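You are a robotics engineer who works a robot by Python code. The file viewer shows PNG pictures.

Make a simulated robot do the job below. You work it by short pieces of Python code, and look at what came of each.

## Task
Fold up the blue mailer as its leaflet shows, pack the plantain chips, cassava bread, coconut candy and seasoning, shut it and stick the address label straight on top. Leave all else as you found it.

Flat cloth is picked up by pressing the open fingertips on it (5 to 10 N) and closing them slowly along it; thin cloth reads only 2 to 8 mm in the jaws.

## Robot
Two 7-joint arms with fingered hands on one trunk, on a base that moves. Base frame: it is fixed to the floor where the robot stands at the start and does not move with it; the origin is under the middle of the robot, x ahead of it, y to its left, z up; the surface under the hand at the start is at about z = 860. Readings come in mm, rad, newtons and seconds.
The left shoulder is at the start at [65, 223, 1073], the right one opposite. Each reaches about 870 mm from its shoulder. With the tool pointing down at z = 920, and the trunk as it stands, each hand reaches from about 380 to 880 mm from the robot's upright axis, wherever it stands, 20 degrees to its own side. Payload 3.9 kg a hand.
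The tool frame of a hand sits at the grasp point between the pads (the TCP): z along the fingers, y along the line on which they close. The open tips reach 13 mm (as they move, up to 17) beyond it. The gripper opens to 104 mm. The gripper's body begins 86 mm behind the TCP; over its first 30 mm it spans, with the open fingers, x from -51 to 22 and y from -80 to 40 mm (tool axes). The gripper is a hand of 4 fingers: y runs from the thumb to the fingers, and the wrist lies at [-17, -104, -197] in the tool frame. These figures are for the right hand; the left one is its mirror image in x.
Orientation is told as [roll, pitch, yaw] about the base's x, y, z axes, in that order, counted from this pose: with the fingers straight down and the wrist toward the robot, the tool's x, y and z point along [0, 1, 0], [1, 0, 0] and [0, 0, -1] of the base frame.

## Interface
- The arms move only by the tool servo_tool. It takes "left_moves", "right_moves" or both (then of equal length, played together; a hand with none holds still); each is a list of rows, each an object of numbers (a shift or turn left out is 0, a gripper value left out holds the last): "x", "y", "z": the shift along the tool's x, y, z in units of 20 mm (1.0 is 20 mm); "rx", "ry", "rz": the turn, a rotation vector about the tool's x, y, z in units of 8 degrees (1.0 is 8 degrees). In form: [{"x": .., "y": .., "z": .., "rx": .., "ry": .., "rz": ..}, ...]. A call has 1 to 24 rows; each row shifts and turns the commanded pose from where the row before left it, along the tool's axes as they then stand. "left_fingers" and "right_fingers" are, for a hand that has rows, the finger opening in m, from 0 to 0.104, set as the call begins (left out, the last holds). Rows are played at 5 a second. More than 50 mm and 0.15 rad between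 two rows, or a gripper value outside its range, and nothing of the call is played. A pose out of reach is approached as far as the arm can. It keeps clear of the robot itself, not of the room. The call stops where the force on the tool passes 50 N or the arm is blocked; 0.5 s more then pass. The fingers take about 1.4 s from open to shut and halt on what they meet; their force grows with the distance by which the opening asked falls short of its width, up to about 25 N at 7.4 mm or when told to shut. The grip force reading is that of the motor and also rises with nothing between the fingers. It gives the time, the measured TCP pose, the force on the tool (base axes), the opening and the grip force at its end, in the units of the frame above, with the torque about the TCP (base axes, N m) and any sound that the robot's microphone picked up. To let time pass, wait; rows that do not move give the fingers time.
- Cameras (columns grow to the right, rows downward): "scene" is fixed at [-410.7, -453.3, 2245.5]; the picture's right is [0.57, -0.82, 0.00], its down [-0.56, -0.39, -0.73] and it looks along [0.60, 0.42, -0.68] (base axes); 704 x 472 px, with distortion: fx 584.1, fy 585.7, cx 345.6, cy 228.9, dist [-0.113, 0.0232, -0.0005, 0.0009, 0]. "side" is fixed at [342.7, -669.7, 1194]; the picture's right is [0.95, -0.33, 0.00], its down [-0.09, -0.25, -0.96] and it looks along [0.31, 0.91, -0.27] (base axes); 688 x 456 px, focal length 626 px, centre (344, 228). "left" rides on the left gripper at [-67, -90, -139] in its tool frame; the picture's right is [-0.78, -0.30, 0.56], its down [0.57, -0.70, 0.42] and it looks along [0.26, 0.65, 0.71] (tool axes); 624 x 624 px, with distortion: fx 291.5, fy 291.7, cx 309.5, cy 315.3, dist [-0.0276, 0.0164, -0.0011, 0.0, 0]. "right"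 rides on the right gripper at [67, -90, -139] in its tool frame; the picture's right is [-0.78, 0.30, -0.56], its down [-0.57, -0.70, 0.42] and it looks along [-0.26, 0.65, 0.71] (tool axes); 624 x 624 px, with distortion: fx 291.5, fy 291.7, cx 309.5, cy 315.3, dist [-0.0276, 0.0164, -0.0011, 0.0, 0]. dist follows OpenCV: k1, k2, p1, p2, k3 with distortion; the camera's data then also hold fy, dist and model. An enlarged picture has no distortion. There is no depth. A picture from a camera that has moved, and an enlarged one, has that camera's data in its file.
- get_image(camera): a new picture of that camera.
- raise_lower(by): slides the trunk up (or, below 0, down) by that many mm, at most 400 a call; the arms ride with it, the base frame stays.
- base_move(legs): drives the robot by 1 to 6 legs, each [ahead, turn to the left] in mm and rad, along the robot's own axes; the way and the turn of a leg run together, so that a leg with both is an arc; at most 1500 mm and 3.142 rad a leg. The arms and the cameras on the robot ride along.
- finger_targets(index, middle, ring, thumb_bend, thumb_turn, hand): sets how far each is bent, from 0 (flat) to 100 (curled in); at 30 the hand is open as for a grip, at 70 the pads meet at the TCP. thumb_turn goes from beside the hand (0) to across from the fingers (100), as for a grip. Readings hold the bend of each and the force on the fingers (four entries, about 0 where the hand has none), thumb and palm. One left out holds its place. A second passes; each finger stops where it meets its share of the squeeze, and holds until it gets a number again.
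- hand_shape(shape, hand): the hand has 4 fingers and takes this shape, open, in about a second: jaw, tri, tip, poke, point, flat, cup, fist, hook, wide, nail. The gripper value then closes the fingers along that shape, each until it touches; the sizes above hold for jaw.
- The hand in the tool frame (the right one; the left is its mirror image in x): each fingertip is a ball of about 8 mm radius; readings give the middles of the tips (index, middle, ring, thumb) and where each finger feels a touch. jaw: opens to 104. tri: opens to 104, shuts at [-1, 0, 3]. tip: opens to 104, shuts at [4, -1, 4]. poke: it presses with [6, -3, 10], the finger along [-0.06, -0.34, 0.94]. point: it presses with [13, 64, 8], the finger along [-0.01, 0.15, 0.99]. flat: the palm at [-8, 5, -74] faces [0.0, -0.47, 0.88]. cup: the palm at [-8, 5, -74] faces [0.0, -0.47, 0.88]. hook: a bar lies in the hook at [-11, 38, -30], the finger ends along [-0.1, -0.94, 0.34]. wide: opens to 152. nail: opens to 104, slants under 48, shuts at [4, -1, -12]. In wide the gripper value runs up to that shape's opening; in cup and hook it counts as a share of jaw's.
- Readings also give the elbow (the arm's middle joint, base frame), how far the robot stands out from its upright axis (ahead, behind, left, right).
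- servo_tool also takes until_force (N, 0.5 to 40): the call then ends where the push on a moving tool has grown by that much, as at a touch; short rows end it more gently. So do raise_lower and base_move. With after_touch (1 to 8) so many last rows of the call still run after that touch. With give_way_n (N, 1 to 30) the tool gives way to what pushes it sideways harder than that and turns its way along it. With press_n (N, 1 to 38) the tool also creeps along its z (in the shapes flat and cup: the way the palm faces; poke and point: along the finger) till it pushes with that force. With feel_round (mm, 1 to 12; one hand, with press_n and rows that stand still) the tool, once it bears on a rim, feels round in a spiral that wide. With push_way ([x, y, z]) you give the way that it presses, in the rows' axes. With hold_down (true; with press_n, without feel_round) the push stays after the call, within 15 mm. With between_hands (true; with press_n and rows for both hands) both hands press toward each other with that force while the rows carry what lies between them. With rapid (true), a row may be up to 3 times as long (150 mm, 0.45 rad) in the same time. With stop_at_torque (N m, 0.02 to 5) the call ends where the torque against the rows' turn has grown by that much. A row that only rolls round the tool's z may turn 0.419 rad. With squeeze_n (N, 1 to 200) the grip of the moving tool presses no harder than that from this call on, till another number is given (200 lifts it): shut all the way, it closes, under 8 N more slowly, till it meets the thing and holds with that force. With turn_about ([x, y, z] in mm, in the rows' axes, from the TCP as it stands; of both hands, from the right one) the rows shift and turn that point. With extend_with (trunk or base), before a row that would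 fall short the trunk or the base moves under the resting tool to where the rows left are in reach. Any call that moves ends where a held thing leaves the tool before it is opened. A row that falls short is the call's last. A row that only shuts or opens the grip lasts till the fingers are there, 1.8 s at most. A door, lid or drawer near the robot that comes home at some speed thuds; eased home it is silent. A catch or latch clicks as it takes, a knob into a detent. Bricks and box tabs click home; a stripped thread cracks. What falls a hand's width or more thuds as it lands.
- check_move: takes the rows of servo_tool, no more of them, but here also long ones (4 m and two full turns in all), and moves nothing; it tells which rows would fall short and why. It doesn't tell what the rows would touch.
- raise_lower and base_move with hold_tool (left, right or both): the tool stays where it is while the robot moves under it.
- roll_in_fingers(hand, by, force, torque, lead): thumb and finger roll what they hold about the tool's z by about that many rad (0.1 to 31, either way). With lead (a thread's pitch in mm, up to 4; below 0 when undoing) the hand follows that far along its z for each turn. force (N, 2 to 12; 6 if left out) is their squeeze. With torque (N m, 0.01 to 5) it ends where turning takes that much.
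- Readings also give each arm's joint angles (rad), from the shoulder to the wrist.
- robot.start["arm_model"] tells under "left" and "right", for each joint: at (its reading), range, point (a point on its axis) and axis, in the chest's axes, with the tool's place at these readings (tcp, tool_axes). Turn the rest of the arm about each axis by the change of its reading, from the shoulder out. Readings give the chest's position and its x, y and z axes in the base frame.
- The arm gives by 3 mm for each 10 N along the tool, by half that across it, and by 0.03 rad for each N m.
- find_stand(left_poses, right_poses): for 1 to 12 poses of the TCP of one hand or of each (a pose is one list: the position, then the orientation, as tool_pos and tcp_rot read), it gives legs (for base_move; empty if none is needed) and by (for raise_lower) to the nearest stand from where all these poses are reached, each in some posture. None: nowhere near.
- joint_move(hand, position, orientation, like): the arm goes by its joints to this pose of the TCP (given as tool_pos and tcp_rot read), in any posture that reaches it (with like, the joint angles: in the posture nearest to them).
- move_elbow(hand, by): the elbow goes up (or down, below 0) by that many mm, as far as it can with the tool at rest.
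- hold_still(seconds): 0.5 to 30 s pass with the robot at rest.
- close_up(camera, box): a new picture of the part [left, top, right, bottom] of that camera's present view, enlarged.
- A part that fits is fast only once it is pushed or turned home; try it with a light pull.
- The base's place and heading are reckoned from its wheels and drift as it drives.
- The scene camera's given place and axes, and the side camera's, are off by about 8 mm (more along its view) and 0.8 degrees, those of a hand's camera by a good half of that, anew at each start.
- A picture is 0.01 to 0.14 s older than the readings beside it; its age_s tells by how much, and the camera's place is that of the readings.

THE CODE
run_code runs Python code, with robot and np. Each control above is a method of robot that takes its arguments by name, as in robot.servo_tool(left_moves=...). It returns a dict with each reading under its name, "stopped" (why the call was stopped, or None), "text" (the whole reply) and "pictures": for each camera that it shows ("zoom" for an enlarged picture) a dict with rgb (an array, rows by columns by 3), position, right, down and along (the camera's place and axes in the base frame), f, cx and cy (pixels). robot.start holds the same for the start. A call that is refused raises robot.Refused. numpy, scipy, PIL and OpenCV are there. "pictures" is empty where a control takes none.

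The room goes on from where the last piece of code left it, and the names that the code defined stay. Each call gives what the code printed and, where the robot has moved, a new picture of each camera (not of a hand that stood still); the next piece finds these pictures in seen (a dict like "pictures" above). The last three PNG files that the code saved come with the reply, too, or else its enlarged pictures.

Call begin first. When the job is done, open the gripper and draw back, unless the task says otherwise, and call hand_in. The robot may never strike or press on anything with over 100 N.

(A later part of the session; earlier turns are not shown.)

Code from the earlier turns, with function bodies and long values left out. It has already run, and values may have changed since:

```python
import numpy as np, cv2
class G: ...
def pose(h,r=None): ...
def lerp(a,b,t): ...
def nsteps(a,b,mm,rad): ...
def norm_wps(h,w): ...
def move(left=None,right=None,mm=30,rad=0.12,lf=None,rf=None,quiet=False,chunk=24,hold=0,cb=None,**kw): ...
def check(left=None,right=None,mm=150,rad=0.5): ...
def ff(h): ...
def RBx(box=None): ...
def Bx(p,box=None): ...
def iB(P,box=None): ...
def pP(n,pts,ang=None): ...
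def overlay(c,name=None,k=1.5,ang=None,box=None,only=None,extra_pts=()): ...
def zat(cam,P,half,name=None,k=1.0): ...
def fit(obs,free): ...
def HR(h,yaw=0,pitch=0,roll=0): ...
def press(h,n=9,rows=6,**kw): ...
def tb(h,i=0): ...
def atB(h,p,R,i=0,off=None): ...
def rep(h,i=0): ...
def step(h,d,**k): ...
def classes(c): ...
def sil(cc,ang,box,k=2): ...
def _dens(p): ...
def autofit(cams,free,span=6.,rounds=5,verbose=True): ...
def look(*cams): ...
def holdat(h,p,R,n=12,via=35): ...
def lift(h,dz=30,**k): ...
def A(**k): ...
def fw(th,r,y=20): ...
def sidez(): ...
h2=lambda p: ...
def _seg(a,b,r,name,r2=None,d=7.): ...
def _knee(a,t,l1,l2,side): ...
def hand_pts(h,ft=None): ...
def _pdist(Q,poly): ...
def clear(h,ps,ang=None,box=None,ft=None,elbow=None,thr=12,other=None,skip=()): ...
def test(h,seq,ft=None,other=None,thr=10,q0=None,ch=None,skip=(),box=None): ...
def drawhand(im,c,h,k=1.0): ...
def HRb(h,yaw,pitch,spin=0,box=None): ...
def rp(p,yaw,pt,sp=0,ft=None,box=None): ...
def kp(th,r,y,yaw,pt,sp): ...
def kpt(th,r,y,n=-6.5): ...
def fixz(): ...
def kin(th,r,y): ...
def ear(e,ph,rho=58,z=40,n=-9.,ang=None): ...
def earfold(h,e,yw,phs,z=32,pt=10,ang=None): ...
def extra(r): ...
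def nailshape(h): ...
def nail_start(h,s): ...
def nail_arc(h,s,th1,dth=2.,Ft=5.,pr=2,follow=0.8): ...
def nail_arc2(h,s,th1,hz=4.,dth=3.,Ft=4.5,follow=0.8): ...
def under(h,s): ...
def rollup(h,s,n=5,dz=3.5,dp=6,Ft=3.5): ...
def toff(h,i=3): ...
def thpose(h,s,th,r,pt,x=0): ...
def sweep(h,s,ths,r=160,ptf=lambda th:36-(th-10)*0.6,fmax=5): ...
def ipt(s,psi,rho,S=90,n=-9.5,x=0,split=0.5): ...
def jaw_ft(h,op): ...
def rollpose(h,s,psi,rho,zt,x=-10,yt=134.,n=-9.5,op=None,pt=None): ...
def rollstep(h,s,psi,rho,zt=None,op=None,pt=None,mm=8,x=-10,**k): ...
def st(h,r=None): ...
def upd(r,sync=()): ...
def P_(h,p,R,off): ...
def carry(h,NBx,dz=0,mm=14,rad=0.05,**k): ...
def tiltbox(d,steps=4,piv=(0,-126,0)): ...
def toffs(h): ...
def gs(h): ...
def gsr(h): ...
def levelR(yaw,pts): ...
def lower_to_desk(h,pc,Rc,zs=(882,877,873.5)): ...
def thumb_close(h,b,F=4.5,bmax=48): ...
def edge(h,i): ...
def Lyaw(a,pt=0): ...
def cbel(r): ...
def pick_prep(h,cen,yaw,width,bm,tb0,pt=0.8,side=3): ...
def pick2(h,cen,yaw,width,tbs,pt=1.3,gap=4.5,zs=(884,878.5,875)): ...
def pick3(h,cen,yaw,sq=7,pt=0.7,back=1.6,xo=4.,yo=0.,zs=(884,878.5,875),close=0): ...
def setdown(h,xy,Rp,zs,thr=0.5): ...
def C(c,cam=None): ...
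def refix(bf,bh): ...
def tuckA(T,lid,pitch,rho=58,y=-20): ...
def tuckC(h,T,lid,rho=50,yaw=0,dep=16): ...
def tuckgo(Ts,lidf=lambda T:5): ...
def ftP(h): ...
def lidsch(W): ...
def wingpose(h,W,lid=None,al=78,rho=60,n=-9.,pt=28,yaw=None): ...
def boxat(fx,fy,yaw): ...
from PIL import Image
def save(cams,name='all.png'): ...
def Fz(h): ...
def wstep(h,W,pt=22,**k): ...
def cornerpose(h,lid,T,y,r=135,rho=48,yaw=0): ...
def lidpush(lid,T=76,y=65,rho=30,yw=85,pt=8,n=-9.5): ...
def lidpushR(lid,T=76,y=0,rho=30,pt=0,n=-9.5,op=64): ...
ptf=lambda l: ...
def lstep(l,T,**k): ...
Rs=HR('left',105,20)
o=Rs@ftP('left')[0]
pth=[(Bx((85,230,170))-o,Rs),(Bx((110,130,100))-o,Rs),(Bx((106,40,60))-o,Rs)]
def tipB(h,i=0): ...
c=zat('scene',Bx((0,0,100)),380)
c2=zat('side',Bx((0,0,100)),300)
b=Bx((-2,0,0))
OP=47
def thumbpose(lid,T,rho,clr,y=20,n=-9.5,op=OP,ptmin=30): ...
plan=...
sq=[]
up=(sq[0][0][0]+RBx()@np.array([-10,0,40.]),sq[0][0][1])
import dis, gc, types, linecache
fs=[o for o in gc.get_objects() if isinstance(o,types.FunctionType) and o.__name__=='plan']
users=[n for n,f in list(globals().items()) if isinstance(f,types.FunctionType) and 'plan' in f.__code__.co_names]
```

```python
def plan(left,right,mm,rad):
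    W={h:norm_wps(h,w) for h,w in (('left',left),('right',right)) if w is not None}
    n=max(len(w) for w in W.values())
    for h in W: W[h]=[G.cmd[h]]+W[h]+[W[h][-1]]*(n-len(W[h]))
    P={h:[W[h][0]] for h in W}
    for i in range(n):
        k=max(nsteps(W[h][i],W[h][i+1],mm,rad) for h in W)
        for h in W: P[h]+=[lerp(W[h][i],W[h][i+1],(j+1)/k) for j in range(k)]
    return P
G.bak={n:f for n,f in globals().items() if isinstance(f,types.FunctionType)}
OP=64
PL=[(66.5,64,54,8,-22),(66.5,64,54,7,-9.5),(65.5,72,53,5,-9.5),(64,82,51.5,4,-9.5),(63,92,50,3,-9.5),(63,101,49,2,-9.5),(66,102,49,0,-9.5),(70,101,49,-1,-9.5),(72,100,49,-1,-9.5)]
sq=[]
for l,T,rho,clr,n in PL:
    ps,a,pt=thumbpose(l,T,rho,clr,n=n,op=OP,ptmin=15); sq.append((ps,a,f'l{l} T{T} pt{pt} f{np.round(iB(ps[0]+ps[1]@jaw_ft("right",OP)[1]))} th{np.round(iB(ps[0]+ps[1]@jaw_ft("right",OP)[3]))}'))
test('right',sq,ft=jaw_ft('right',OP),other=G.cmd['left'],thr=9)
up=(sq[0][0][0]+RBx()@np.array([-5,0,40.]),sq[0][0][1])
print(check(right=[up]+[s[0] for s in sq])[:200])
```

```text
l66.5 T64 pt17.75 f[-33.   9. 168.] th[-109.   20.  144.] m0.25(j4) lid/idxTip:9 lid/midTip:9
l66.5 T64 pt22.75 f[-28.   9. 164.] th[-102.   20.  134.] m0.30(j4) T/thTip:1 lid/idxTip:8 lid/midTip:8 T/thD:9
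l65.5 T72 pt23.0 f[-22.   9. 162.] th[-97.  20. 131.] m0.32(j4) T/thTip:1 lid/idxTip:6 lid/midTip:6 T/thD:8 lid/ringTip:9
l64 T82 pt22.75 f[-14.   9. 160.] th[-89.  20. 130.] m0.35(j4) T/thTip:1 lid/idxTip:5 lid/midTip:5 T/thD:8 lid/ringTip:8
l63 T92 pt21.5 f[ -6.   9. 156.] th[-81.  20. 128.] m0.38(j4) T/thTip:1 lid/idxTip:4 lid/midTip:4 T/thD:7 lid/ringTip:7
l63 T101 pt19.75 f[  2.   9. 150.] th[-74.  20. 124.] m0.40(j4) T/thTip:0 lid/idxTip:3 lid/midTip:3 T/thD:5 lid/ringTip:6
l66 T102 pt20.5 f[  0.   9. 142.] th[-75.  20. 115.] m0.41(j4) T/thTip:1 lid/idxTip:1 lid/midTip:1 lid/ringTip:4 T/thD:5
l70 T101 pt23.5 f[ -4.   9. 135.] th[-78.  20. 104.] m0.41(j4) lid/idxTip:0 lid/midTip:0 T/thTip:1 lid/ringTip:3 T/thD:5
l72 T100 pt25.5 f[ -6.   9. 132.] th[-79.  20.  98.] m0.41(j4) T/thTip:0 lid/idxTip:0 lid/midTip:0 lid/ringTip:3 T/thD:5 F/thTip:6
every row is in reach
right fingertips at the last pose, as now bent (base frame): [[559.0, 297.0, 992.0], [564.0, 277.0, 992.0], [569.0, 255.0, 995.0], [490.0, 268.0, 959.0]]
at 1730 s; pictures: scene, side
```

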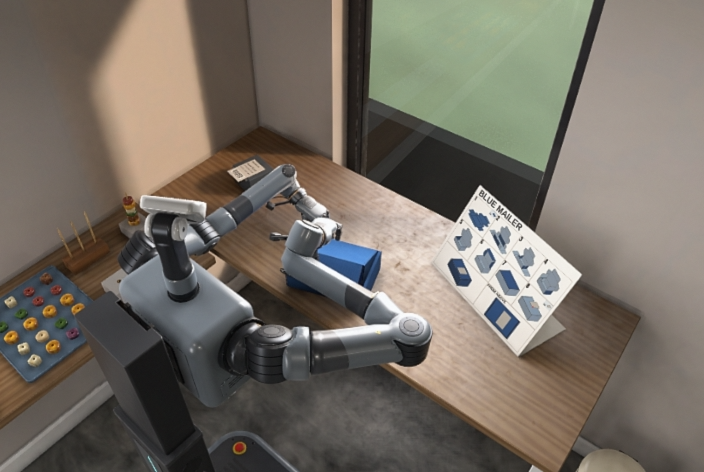

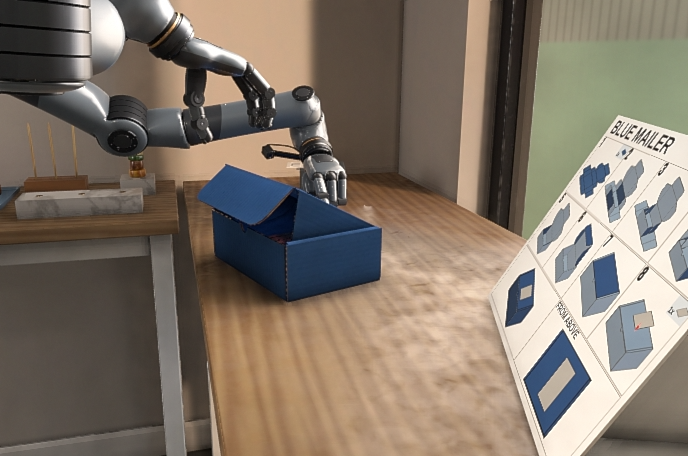

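```python
def rr(tag=''):
    print(tag,'th',np.round(tipB('right',3),1),'mid',np.round(tipB('right',1),1),'ff',np.round(G.st['right_finger forces'],1)[:5],'F',np.round(RBx().T@G.st['right_wrist_force'],1),'L',G.st['left_finger forces'][0],G.st['left_finger forces'][4])
move(right=[up,sq[0][0]],mm=15,quiet=True); rr('pre')
for i in (1,2,3):
    move(right=sq[i][0],mm=5,rad=0.04,quiet=True,hold=1); rr(i)
G.ang.update(lid=64,T=82)
c=zat('scene',Bx((0,0,100)),380); c2=zat('side',Bx((0,0,100)),260)
autofit([c,c2],['x','y','yaw','lid','T','K'],span=3)
overlay(c2,'o2')
```

```text
pre th [-110.4   18.6  142.5] mid [-33.3   7.  166. ] ff [0.  0.1 0.1 0.1 0. ] F [ 0.1 -0.  -0.7] L 0.7 0.0
1 th [-102.7   18.5  133.2] mid [-28.    6.9 163.4] ff [0. 0. 0. 0. 0.] F [-0.1  0.3  0.1] L 1.0 0.1
2 th [-98.4  18.4 131.2] mid [-23.5   6.8 161.9] ff [0.  0.  0.1 0.  1. ] F [-1.6  0.6  0.2] L 1.2 0.0
3 th [-90.7  19.1 130.8] mid [-15.1   7.7 161. ] ff [0.1 0.  0.  0.  2.1] F [-2.2 -0.1  1. ] L 1.2 0.1
fit {'x': 576.1, 'y': 271.8, 'yaw': 15.0, 'lid': 66.2, 'T': 73.4, 'K': 85.4}
at 1735 s; pictures: scene, right, left, side, o2.png
```

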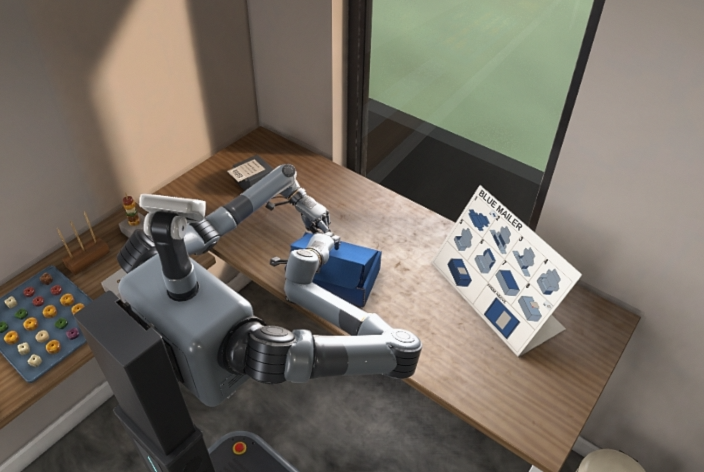

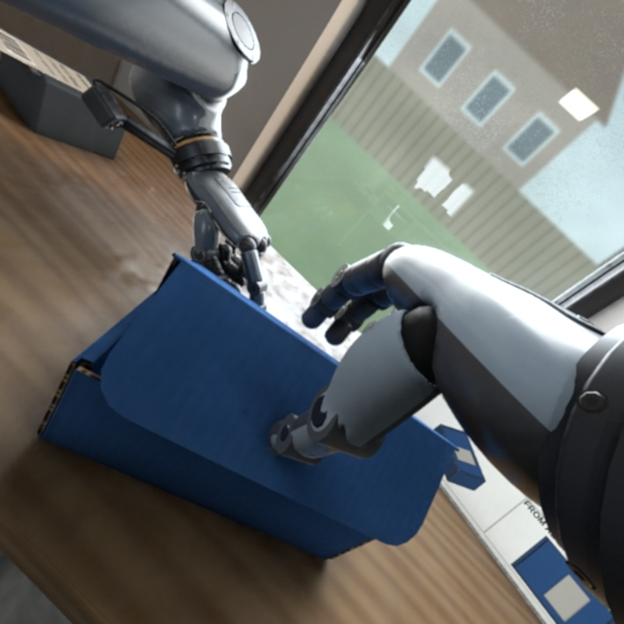

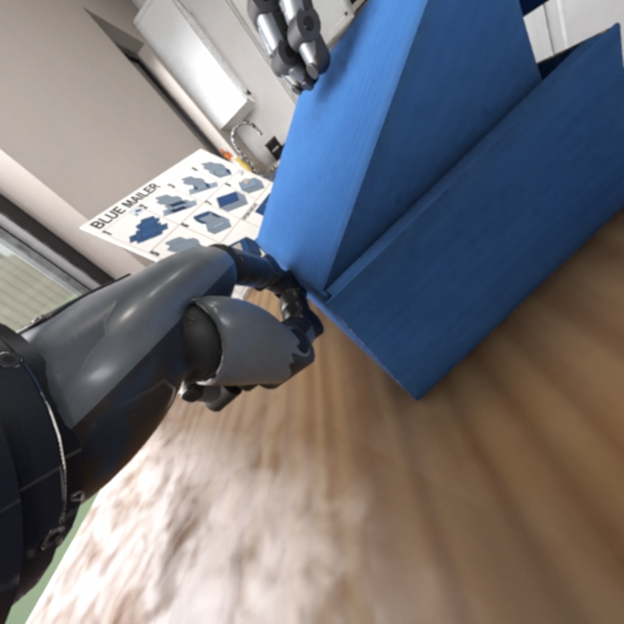

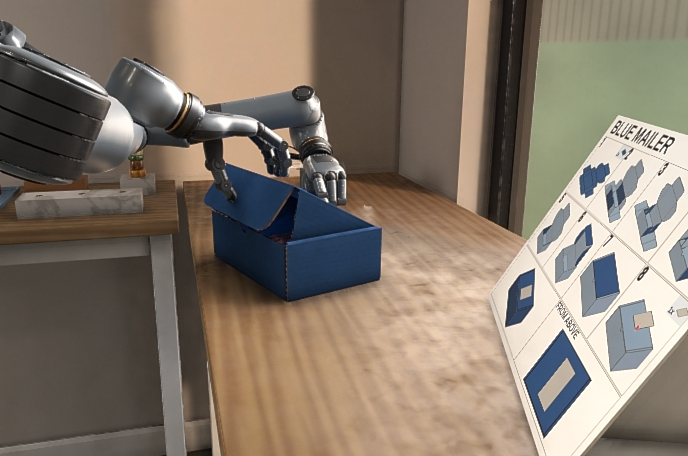

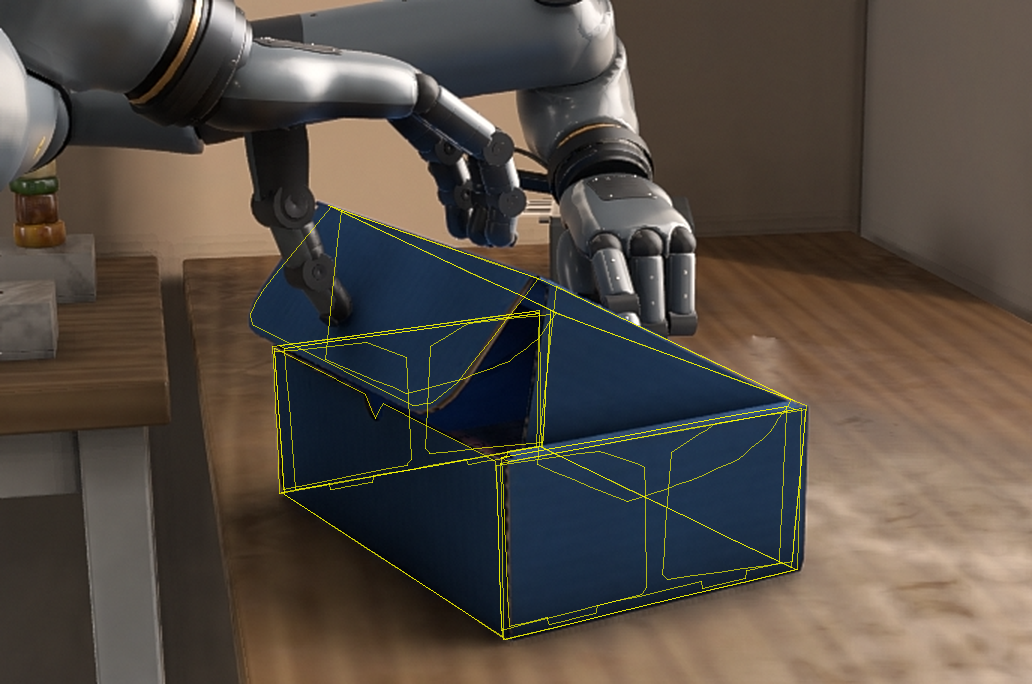

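```python
G.box.update(x=575.8,y=271.6)
for l,T,rho,clr in [(65.5,83,48,4),(64.5,93,46.5,3),(64,103,45.5,2)]:
    ps,a,pt=thumbpose(l,T,rho,clr,op=OP,ptmin=15); move(right=ps,mm=5,rad=0.04,quiet=True); rr((l,T,pt))
G.ang.update(lid=65,T=101)
c2=zat('side',Bx((-40,0,100)),190); c=zat('scene',Bx((0,0,100)),380)
autofit([c,c2],['lid','T'],span=3)
overlay(c2,'o2'); print(pP('T',(398,0,0)))
```

```text
(65.5, 83, np.float64(20.75)) th [-88.7  15.9 128.4] mid [-12.9   6.7 155.7] ff [0.  0.  0.1 0.1 2.7] F [-2.5 -1.2  1.2] L 1.5 0.0
(64.5, 93, np.float64(19.0)) th [-82.3  18.9 127.6] mid [ -4.2   7.8 152.5] ff [0.  0.1 0.1 0.  3.4] F [-2.6 -0.5  0.5] L 2.8 0.0
(64, 103, np.float64(17.0)) th [-73.8  18.  124.2] mid [  3.5   7.  146.1] ff [0.  0.  0.1 0.1 4.1] F [-3.5 -1.6  1.5] L 2.9 0.0
fit {'lid': 64.1, 'T': 98.8}
[-77.63858737   0.          93.34922841]
at 1738 s; pictures: scene, right, left, side, o2.png
```

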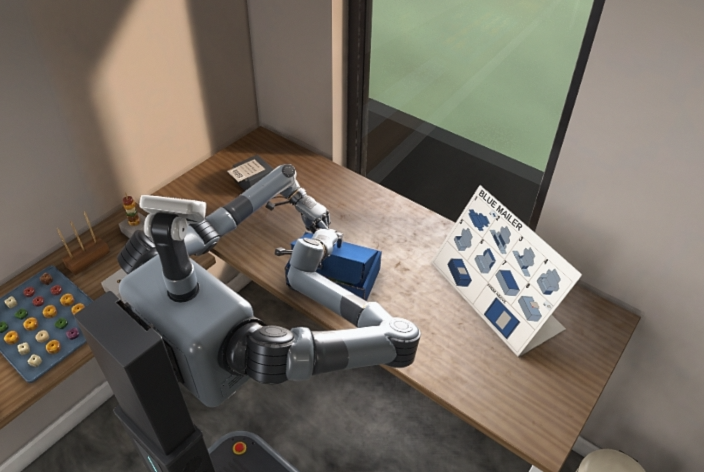

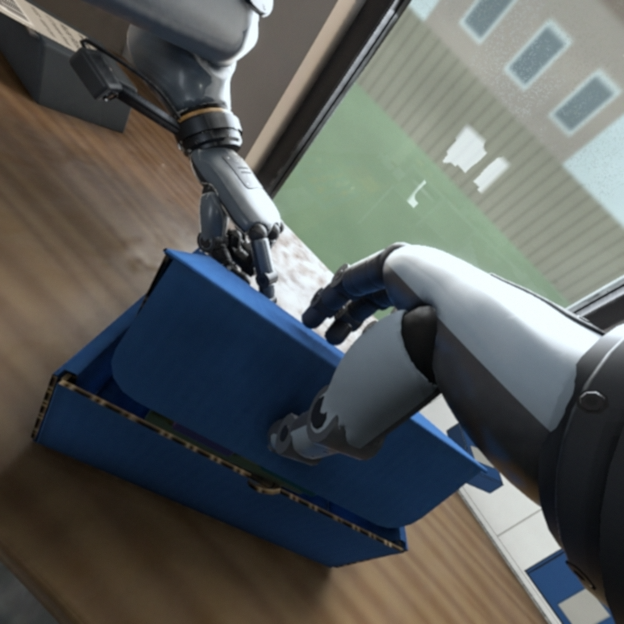

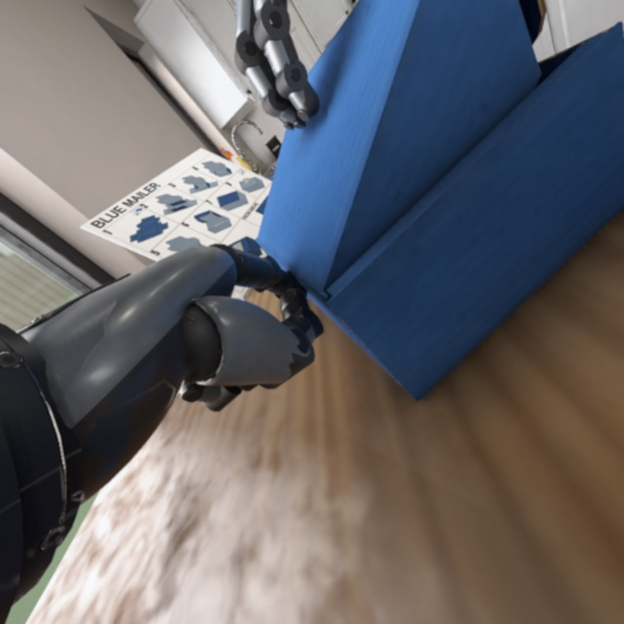

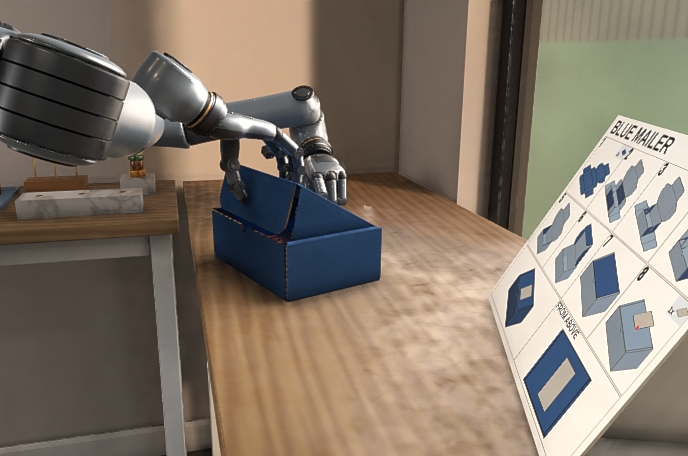

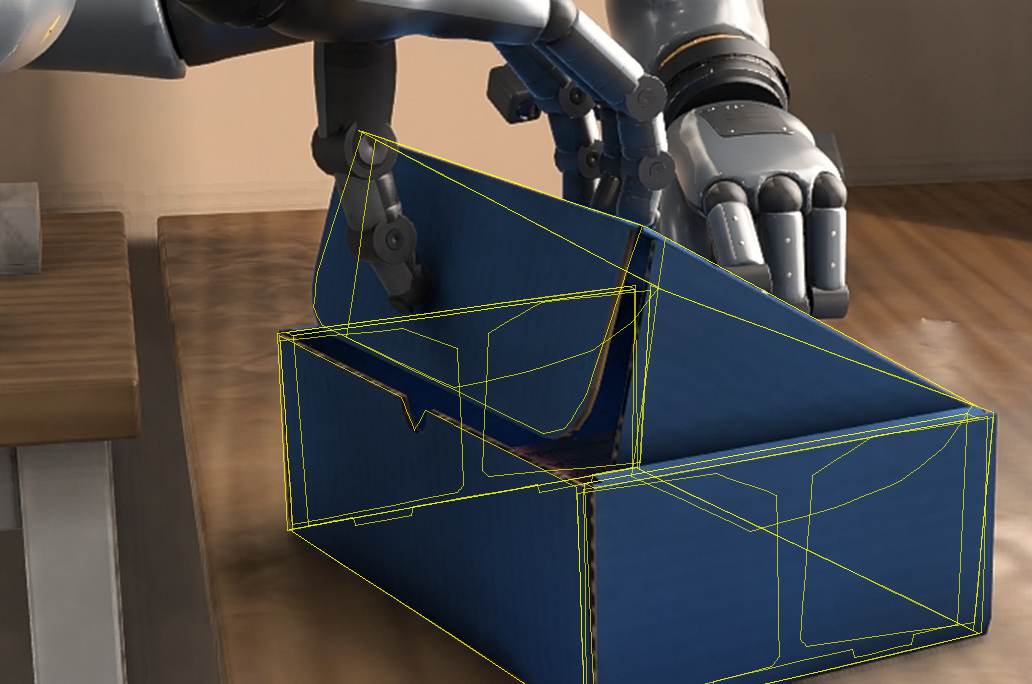

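```python
for l,T,rho,clr in [(67,104,45.5,0),(70,103,45.5,-1),(73,101,45.5,-1.5)]:
    ps,a,pt=thumbpose(l,T,rho,clr,op=OP,ptmin=12); move(right=ps,mm=5,rad=0.04,quiet=True); rr((l,T,pt))
    if G.st['right_wrist_force'][2]>5.5: print('catch?'); break
G.ang.update(lid=l,T=99)
c2=zat('side',Bx((-40,0,100)),190)
overlay(c2,'o2')
```

```text
(67, 104, np.float64(17.75)) th [-75.3  17.6 116.5] mid [  1.    6.7 138.8] ff [0.  0.  0.  0.  3.7] F [-3.3 -0.6  1.2] L 2.5 0.1
(70, 103, np.float64(19.75)) th [-76.4  17.4 107.8] mid [ -1.1   6.8 133.3] ff [0.  0.1 0.1 0.  2.8] F [-3.1 -0.6  1.3] L 2.3 0.1
(73, 101, np.float64(22.25)) th [-79.1  18.  100.2] mid [ -5.    7.5 129. ] ff [0.3 0.2 0.  0.  2.7] F [-2.4 -1.3  1.8] L 3.1 0.0
at 1741 s; pictures: scene, right, side, o2.png
```

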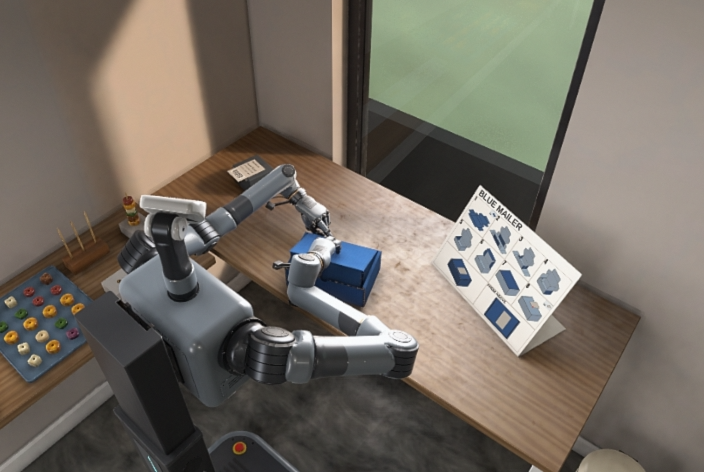

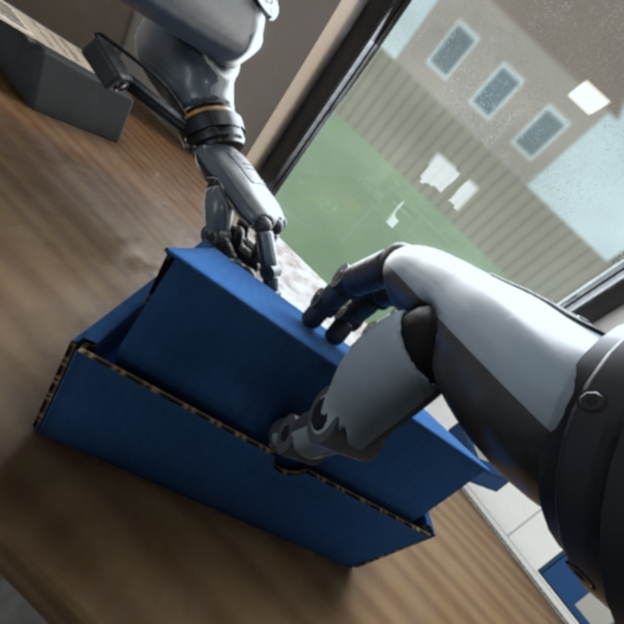

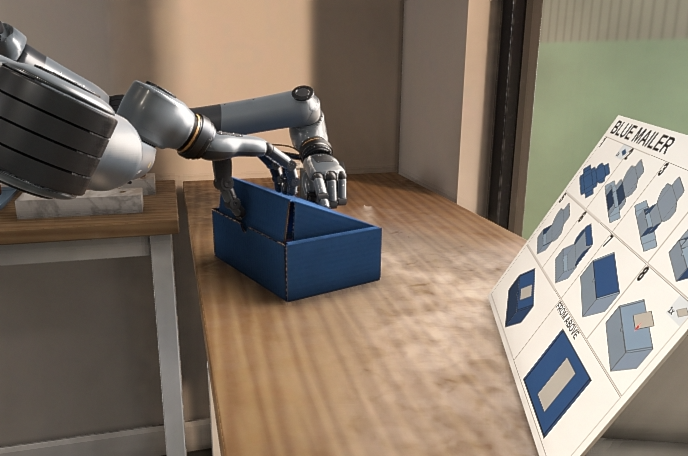

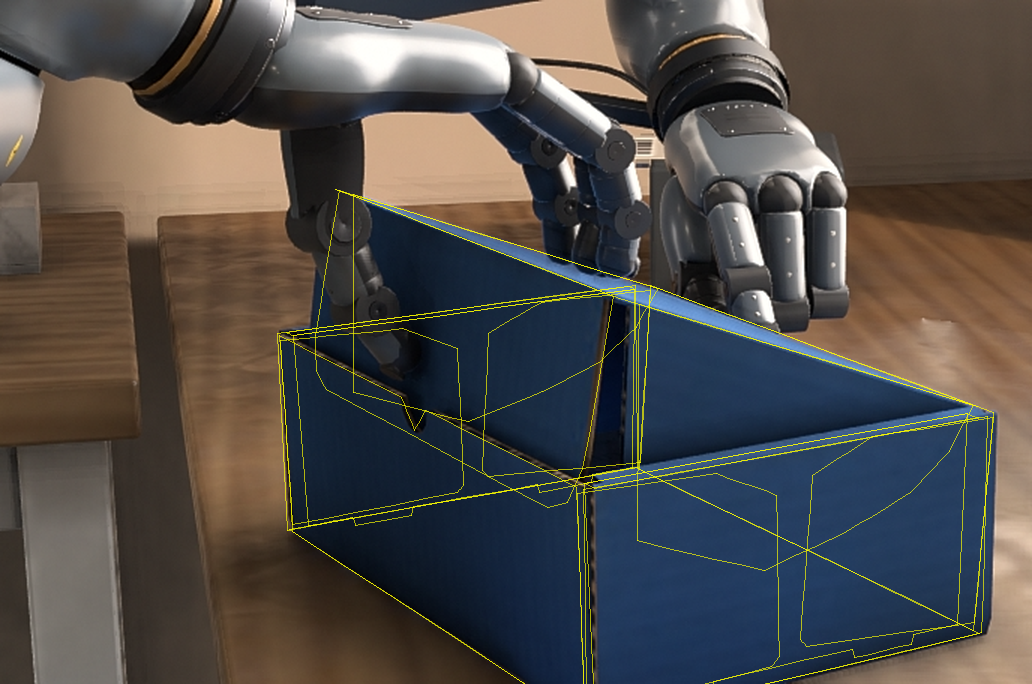

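```python
ftm=jaw_ft('right',OP)[1]
pm=iB(G.cmd['right'][0]+G.cmd['right'][1]@ftm); 
a0=A(lid=73); H0=pP('lid',(163,0,0),a0); u=pP('lid',(263,0,0),a0)-H0; u/=100; r0=(pm-H0)@u; print(pm,r0)
def toppose(l,pt,r=r0,n=-8.5,y=pm[1]):
    a=A(lid=l); R=HR('right',0,pt); return (Bx(pP('lid',(163+r,y,n),a))-R@ftm,R)
ws=[toppose(74,12),toppose(76,2),toppose(80,-6),toppose(85,-10),toppose(90,-10),toppose(95,-10)]
print(check(right=ws)[:150])
for i,w in enumerate(ws[:5]):
    move(right=w,mm=5,rad=0.06,quiet=True); rr(i)
    if G.st['right_wrist_force'][2]>9: print('catch?'); break
G.ang.update(lid=90,T=89)
c2=zat('side',Bx((-20,0,80)),200)
overlay(c2,'o2')
```

```text
[ -3.20317397   8.775      127.98978618] 100.82293453049081
every row is in reach
right fingertips at the last pose, as now bent (base frame): [[554.0, 296.0, 951.0], [560.0, 276.0, 951.0], [566.0, 255.0, 954.0
0 th [-81.   18.  111.9] mid [ -5.7   7.7 127.6] ff [1.1 1.3 0.5 0.1 1.5] F [-0.3 -0.6  1.9] L 1.2 0.0
1 th [-84.5  18.6 123. ] mid [ -4.4   7.8 124. ] ff [0.  0.1 0.  0.  0.1] F [1.3 0.3 0.2] L 0.3 0.0
2 th [-88.5  19.3 129.6] mid [ -7.   8. 120.] ff [0.1 1.9 0.  0.1 0.1] F [1.3 0.7 1.9] L 0.2 0.1
3 th [-90.7  19.6 123.5] mid [-12.2   9.2 109.2] ff [0.  1.7 0.  0.1 0.1] F [ 0.7 -0.5  1.6] L 0.0 0.0
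4 th [-92.4  18.8 116. ] mid [-13.9   8.3 101.7] ff [0.3 0.8 0.1 0.1 0.1] F [0.1 0.2 1.2] L 0.1 0.0
at 1746 s; pictures: scene, right, left, side, o2.png
```

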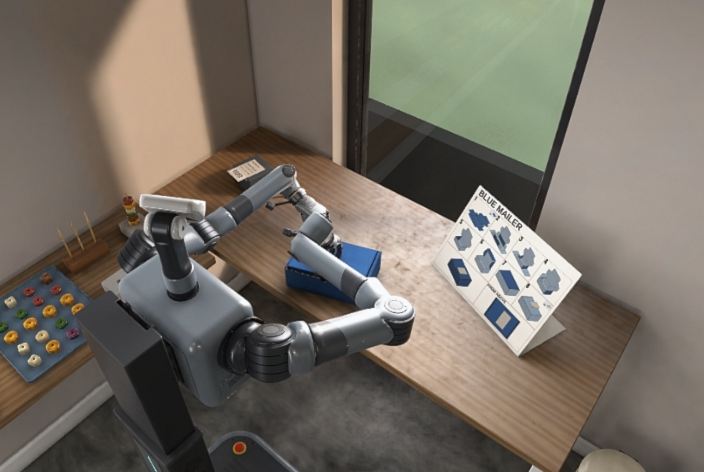

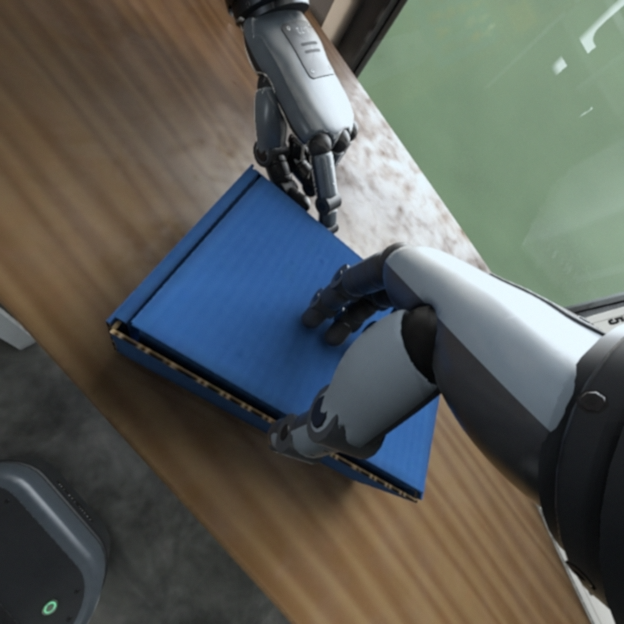

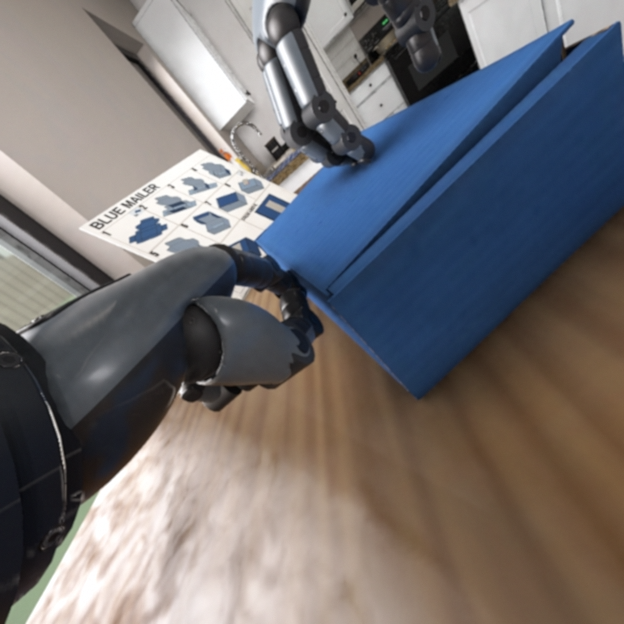

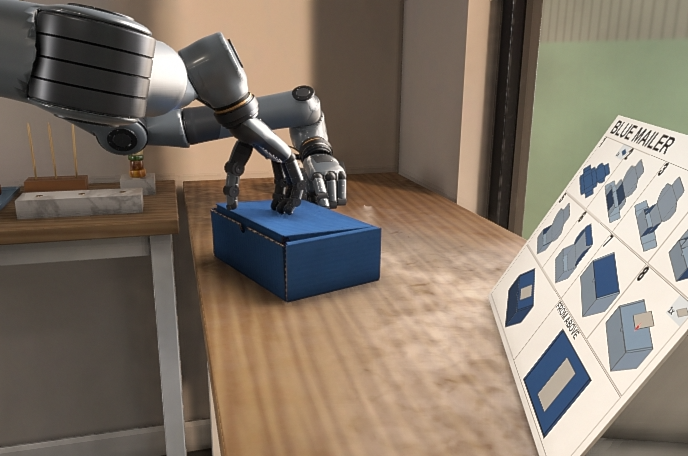

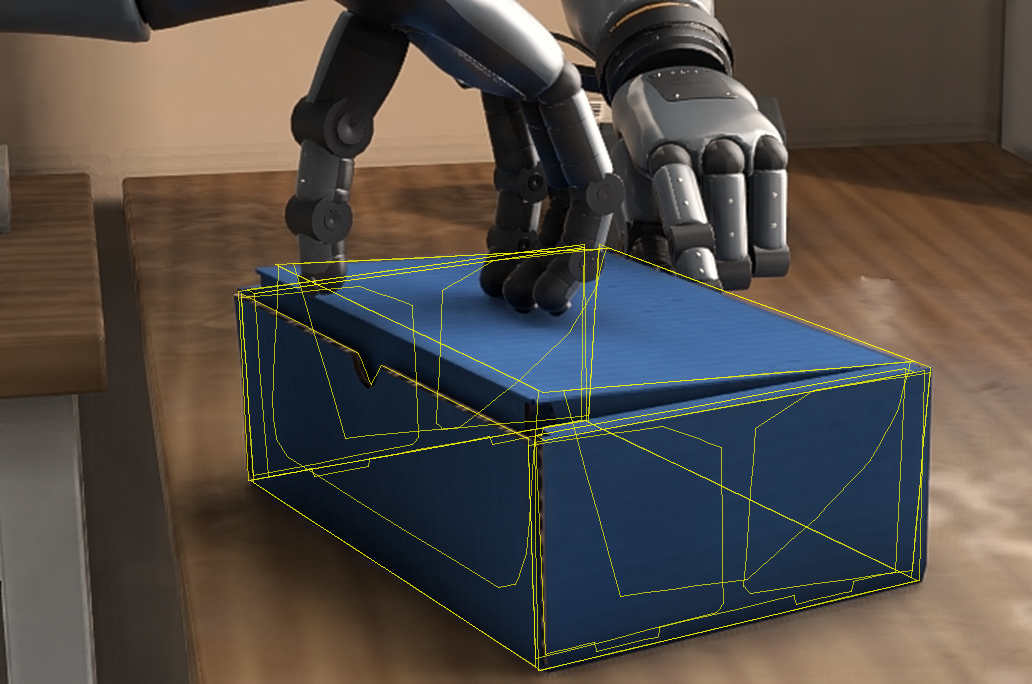

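```python
for i in range(9):
    step('right',(-0.2,0,-1.8),hold=1); rr(i)
    f=sum(G.st['right_finger forces'][:3])
    if f>5.5: break
c2=zat('side',Bx((-20,0,80)),200,'d'); c=zat('scene',Bx((0,0,80)),260,'c')
```

```text
0 th [-94.4  18.3 114.3] mid [-15.6   6.4  98.7] ff [0.8 0.8 0.1 0.1 0. ] F [0.  0.5 1.1] L 0.1 0.0
1 th [-93.6  18.7 112.3] mid [-14.7   6.8  96.9] ff [0.6 1.1 0.  0.1 0. ] F [0.1 0.9 2.2] L 0.0 0.0
2 th [-94.1  18.9 111.5] mid [-15.3   7.1  95.9] ff [0.1 1.6 0.  0.  0.1] F [0.1 0.8 1.6] L 0.1 0.0
3 th [-93.8  18.7 108.8] mid [-15.    6.9  93. ] ff [0.3 0.  0.  0.  0. ] F [0.1 0.8 0.3] L 0.0 0.1
4 th [-93.8  18.7 108.3] mid [-14.2   7.3  94.3] ff [1.6 0.  0.1 0.1 0. ] F [ 0.4 -0.4  2.4] L 0.0 0.0
5 th [-93.6  18.8 107.8] mid [-13.9   7.4  94. ] ff [3.7 0.  0.  0.1 0. ] F [-0.2 -0.8  2.7] L 0.3 0.1
6 th [-92.9  19.3 105.6] mid [-13.3   7.7  92.3] ff [5.7 0.1 0.  0.  0. ] F [-0.3 -0.4  6.1] L 0.5 0.0
at 1750 s; pictures: scene, right, side, d.png, c.png
```

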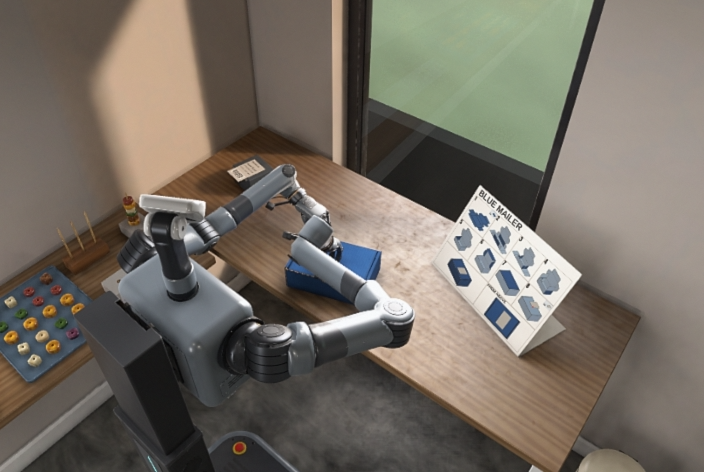

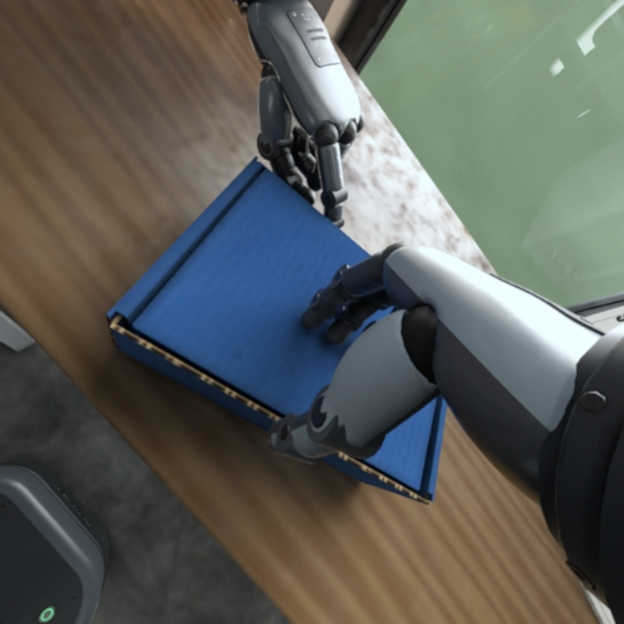

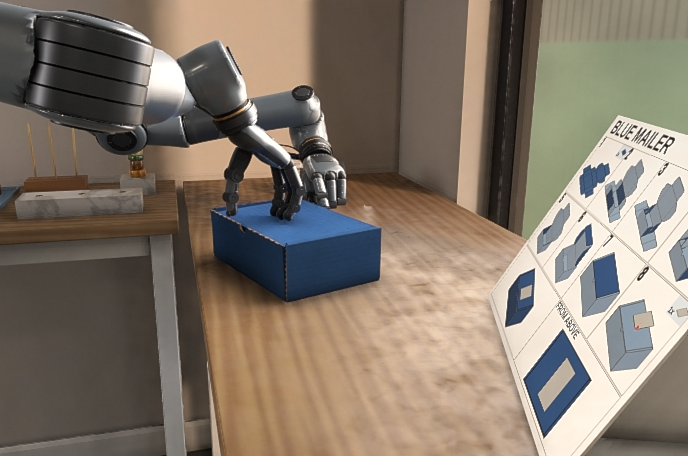

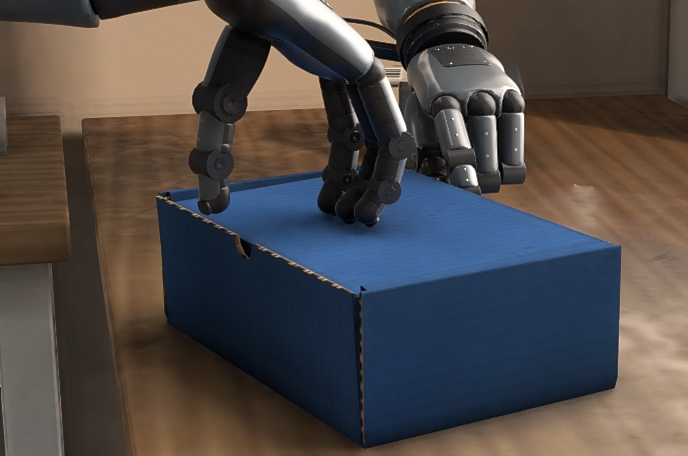

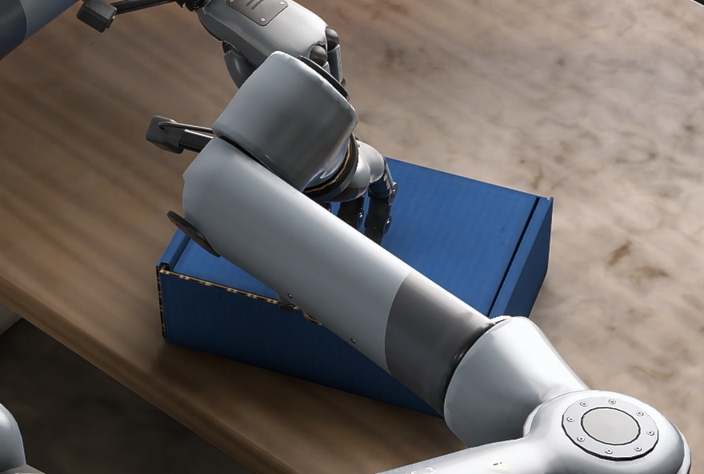

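```python
upd(robot.hold_still(seconds=30)); rr()
step('left',(10,0,0),mm=5); step('left',(5,90,45)); step('left',(-40,110,70))
step('right',(0,0,8),mm=3); rr(); step('right',(0,0,40))
stand=(Bx((-110,-200,190)),HR('right',25,10))
print(check(right=stand)[:100]); move(right=stand,quiet=True)
G.ang.update(lid=91,T=90,K=89,WL=90,WR=90)
c2=zat('side',Bx((0,0,60)),200,'d'); c=zat('scene',Bx((0,0,60)),240,'c')
```

```text
th [-92.9  19.4 105.7] mid [-13.4   8.3  90.8] ff [5.1 1.7 0.  0.1 0. ] F [-0.1 -0.1  6.6] L 0.2 0.0
 th [-94.2  19.2 110.5] mid [-14.9   7.9  94.7] ff [0.1 0.  0.  0.1 0. ] F [ 0.3  0.7 -0.5] L 0.1 0.0
every row is in reach
right fingertips at the last pose, as now bent (base frame): [[544.0, 82.0, 10
at 1789 s; pictures: scene, right, left, side, d.png, c.png
```

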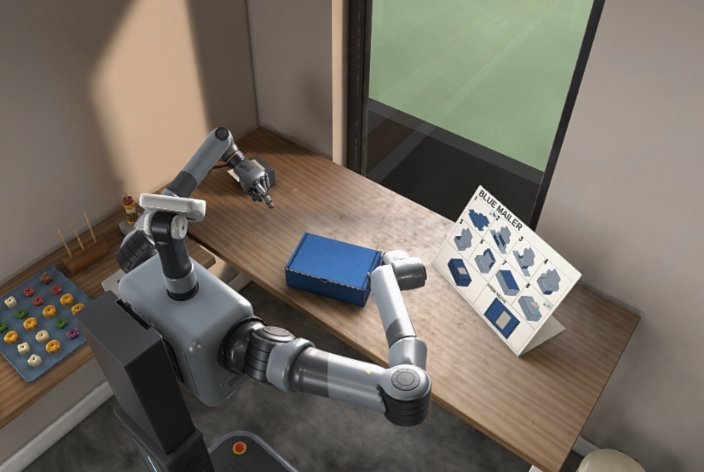

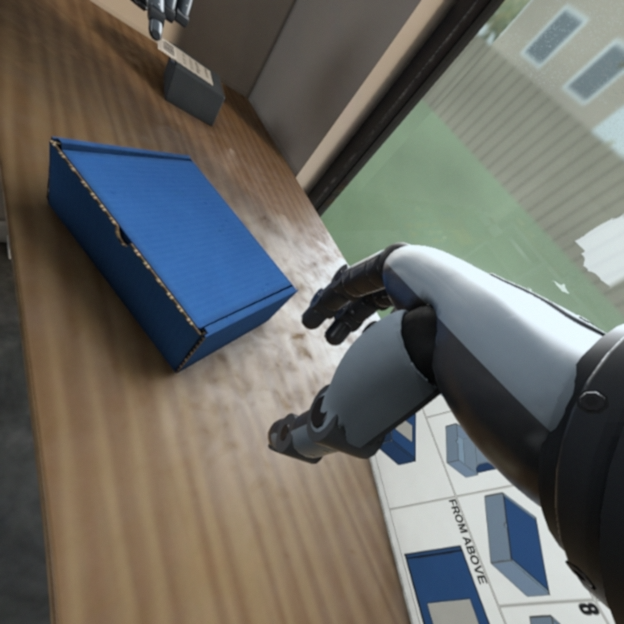

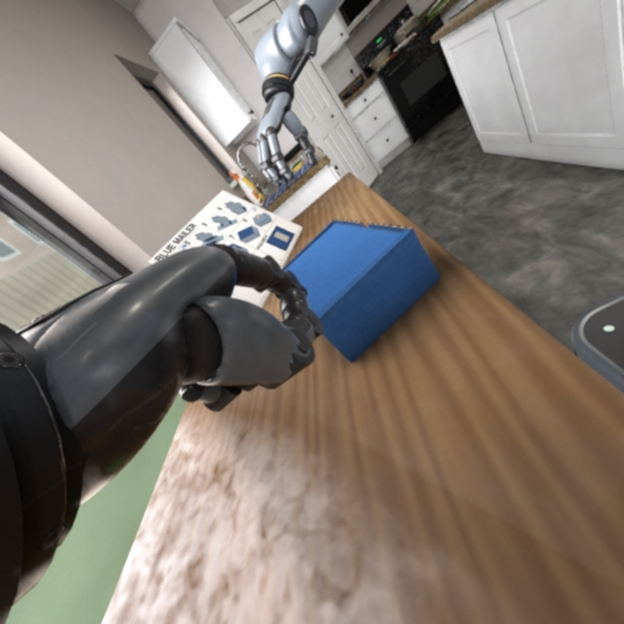

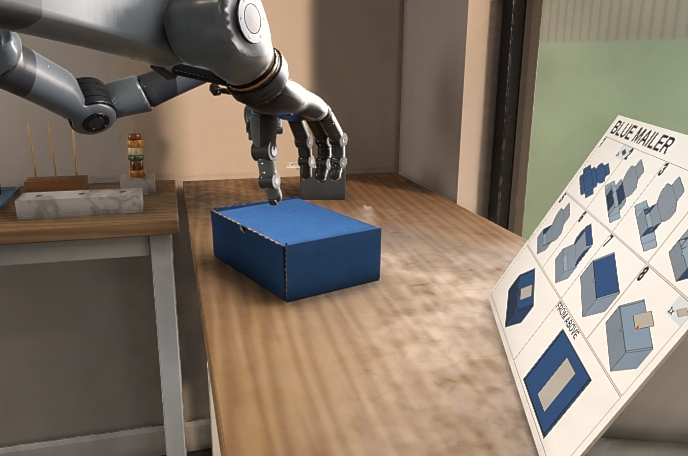

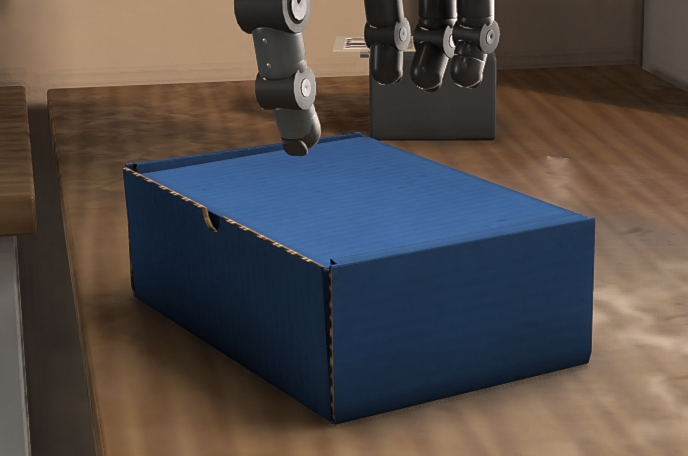

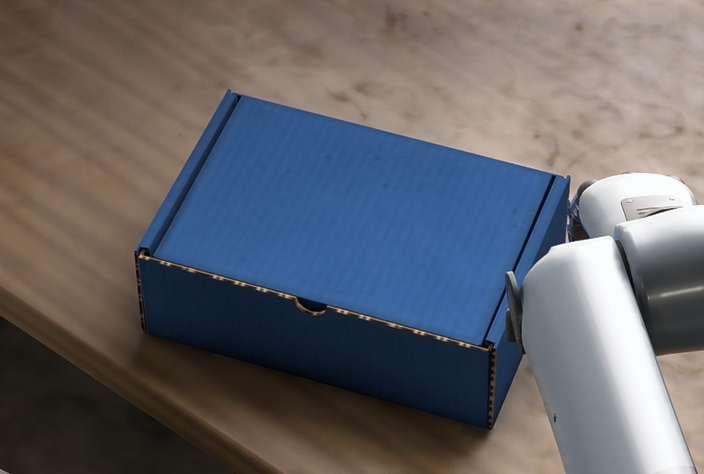

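```python
r=robot.close_up(camera='side',box=[488,280,688,456]); Image.fromarray(np.asarray(r['pictures']['zoom']['rgb']).astype('uint8')).save('l1.png')
r=robot.close_up(camera='scene',box=[455,255,565,350]); Image.fromarray(np.asarray(r['pictures']['zoom']['rgb']).astype('uint8')).save('l2.png')
r=robot.close_up(camera='right',box=[380,440,624,624]); Image.fromarray(np.asarray(r['pictures']['zoom']['rgb']).astype('uint8')).save('l3.png')
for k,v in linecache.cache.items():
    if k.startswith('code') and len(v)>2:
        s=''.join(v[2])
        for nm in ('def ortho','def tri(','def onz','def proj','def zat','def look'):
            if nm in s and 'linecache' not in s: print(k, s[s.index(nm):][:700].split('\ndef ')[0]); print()
```

```text
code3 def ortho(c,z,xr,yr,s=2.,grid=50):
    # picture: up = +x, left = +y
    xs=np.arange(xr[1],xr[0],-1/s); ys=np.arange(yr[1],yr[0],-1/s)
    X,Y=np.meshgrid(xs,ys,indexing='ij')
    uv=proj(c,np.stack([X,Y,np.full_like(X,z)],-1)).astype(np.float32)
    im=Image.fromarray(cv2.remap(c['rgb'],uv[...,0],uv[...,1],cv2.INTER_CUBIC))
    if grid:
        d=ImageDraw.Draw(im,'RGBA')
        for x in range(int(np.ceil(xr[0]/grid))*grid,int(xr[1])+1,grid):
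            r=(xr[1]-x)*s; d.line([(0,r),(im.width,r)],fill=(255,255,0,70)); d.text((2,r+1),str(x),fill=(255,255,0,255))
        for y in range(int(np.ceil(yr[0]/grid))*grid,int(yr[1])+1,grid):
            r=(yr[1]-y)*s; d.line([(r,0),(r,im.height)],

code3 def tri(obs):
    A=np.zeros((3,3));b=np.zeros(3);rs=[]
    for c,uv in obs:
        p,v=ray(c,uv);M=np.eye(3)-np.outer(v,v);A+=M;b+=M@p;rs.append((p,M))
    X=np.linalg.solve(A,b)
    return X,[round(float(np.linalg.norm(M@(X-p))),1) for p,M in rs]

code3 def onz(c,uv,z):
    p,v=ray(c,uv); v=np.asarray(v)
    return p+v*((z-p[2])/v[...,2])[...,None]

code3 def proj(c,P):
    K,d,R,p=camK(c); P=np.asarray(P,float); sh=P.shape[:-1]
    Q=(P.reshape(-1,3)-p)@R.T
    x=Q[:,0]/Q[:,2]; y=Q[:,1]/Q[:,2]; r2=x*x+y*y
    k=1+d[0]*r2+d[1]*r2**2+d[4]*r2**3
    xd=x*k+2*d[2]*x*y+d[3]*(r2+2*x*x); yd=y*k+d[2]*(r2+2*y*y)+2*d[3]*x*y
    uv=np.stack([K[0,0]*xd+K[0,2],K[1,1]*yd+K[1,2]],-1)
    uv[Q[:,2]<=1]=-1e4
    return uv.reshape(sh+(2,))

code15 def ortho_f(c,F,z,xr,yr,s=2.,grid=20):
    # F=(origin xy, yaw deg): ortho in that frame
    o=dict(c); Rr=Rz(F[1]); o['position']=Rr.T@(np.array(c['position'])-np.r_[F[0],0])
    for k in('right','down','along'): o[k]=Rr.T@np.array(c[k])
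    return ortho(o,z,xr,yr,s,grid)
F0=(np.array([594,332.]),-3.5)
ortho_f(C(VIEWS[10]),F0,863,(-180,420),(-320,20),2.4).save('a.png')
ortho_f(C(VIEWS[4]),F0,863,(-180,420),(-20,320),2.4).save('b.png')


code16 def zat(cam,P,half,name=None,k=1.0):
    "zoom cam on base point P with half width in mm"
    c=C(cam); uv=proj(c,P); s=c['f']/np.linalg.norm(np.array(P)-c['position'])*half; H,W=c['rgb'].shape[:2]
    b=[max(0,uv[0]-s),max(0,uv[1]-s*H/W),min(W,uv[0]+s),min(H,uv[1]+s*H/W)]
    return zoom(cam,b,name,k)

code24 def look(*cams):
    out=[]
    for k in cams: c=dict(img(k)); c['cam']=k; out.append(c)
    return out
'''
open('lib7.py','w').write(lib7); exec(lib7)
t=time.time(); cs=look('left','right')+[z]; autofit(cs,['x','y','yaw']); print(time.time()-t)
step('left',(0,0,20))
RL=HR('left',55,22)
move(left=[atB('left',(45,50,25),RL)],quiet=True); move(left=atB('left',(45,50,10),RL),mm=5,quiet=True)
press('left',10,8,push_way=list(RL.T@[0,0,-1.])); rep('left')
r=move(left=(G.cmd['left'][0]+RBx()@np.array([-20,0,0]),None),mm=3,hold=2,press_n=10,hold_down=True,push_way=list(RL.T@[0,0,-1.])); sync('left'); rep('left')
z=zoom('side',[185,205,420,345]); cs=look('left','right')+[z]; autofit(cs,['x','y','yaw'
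at 1789 s; pictures: l1.png, l2.png, l3.png
```

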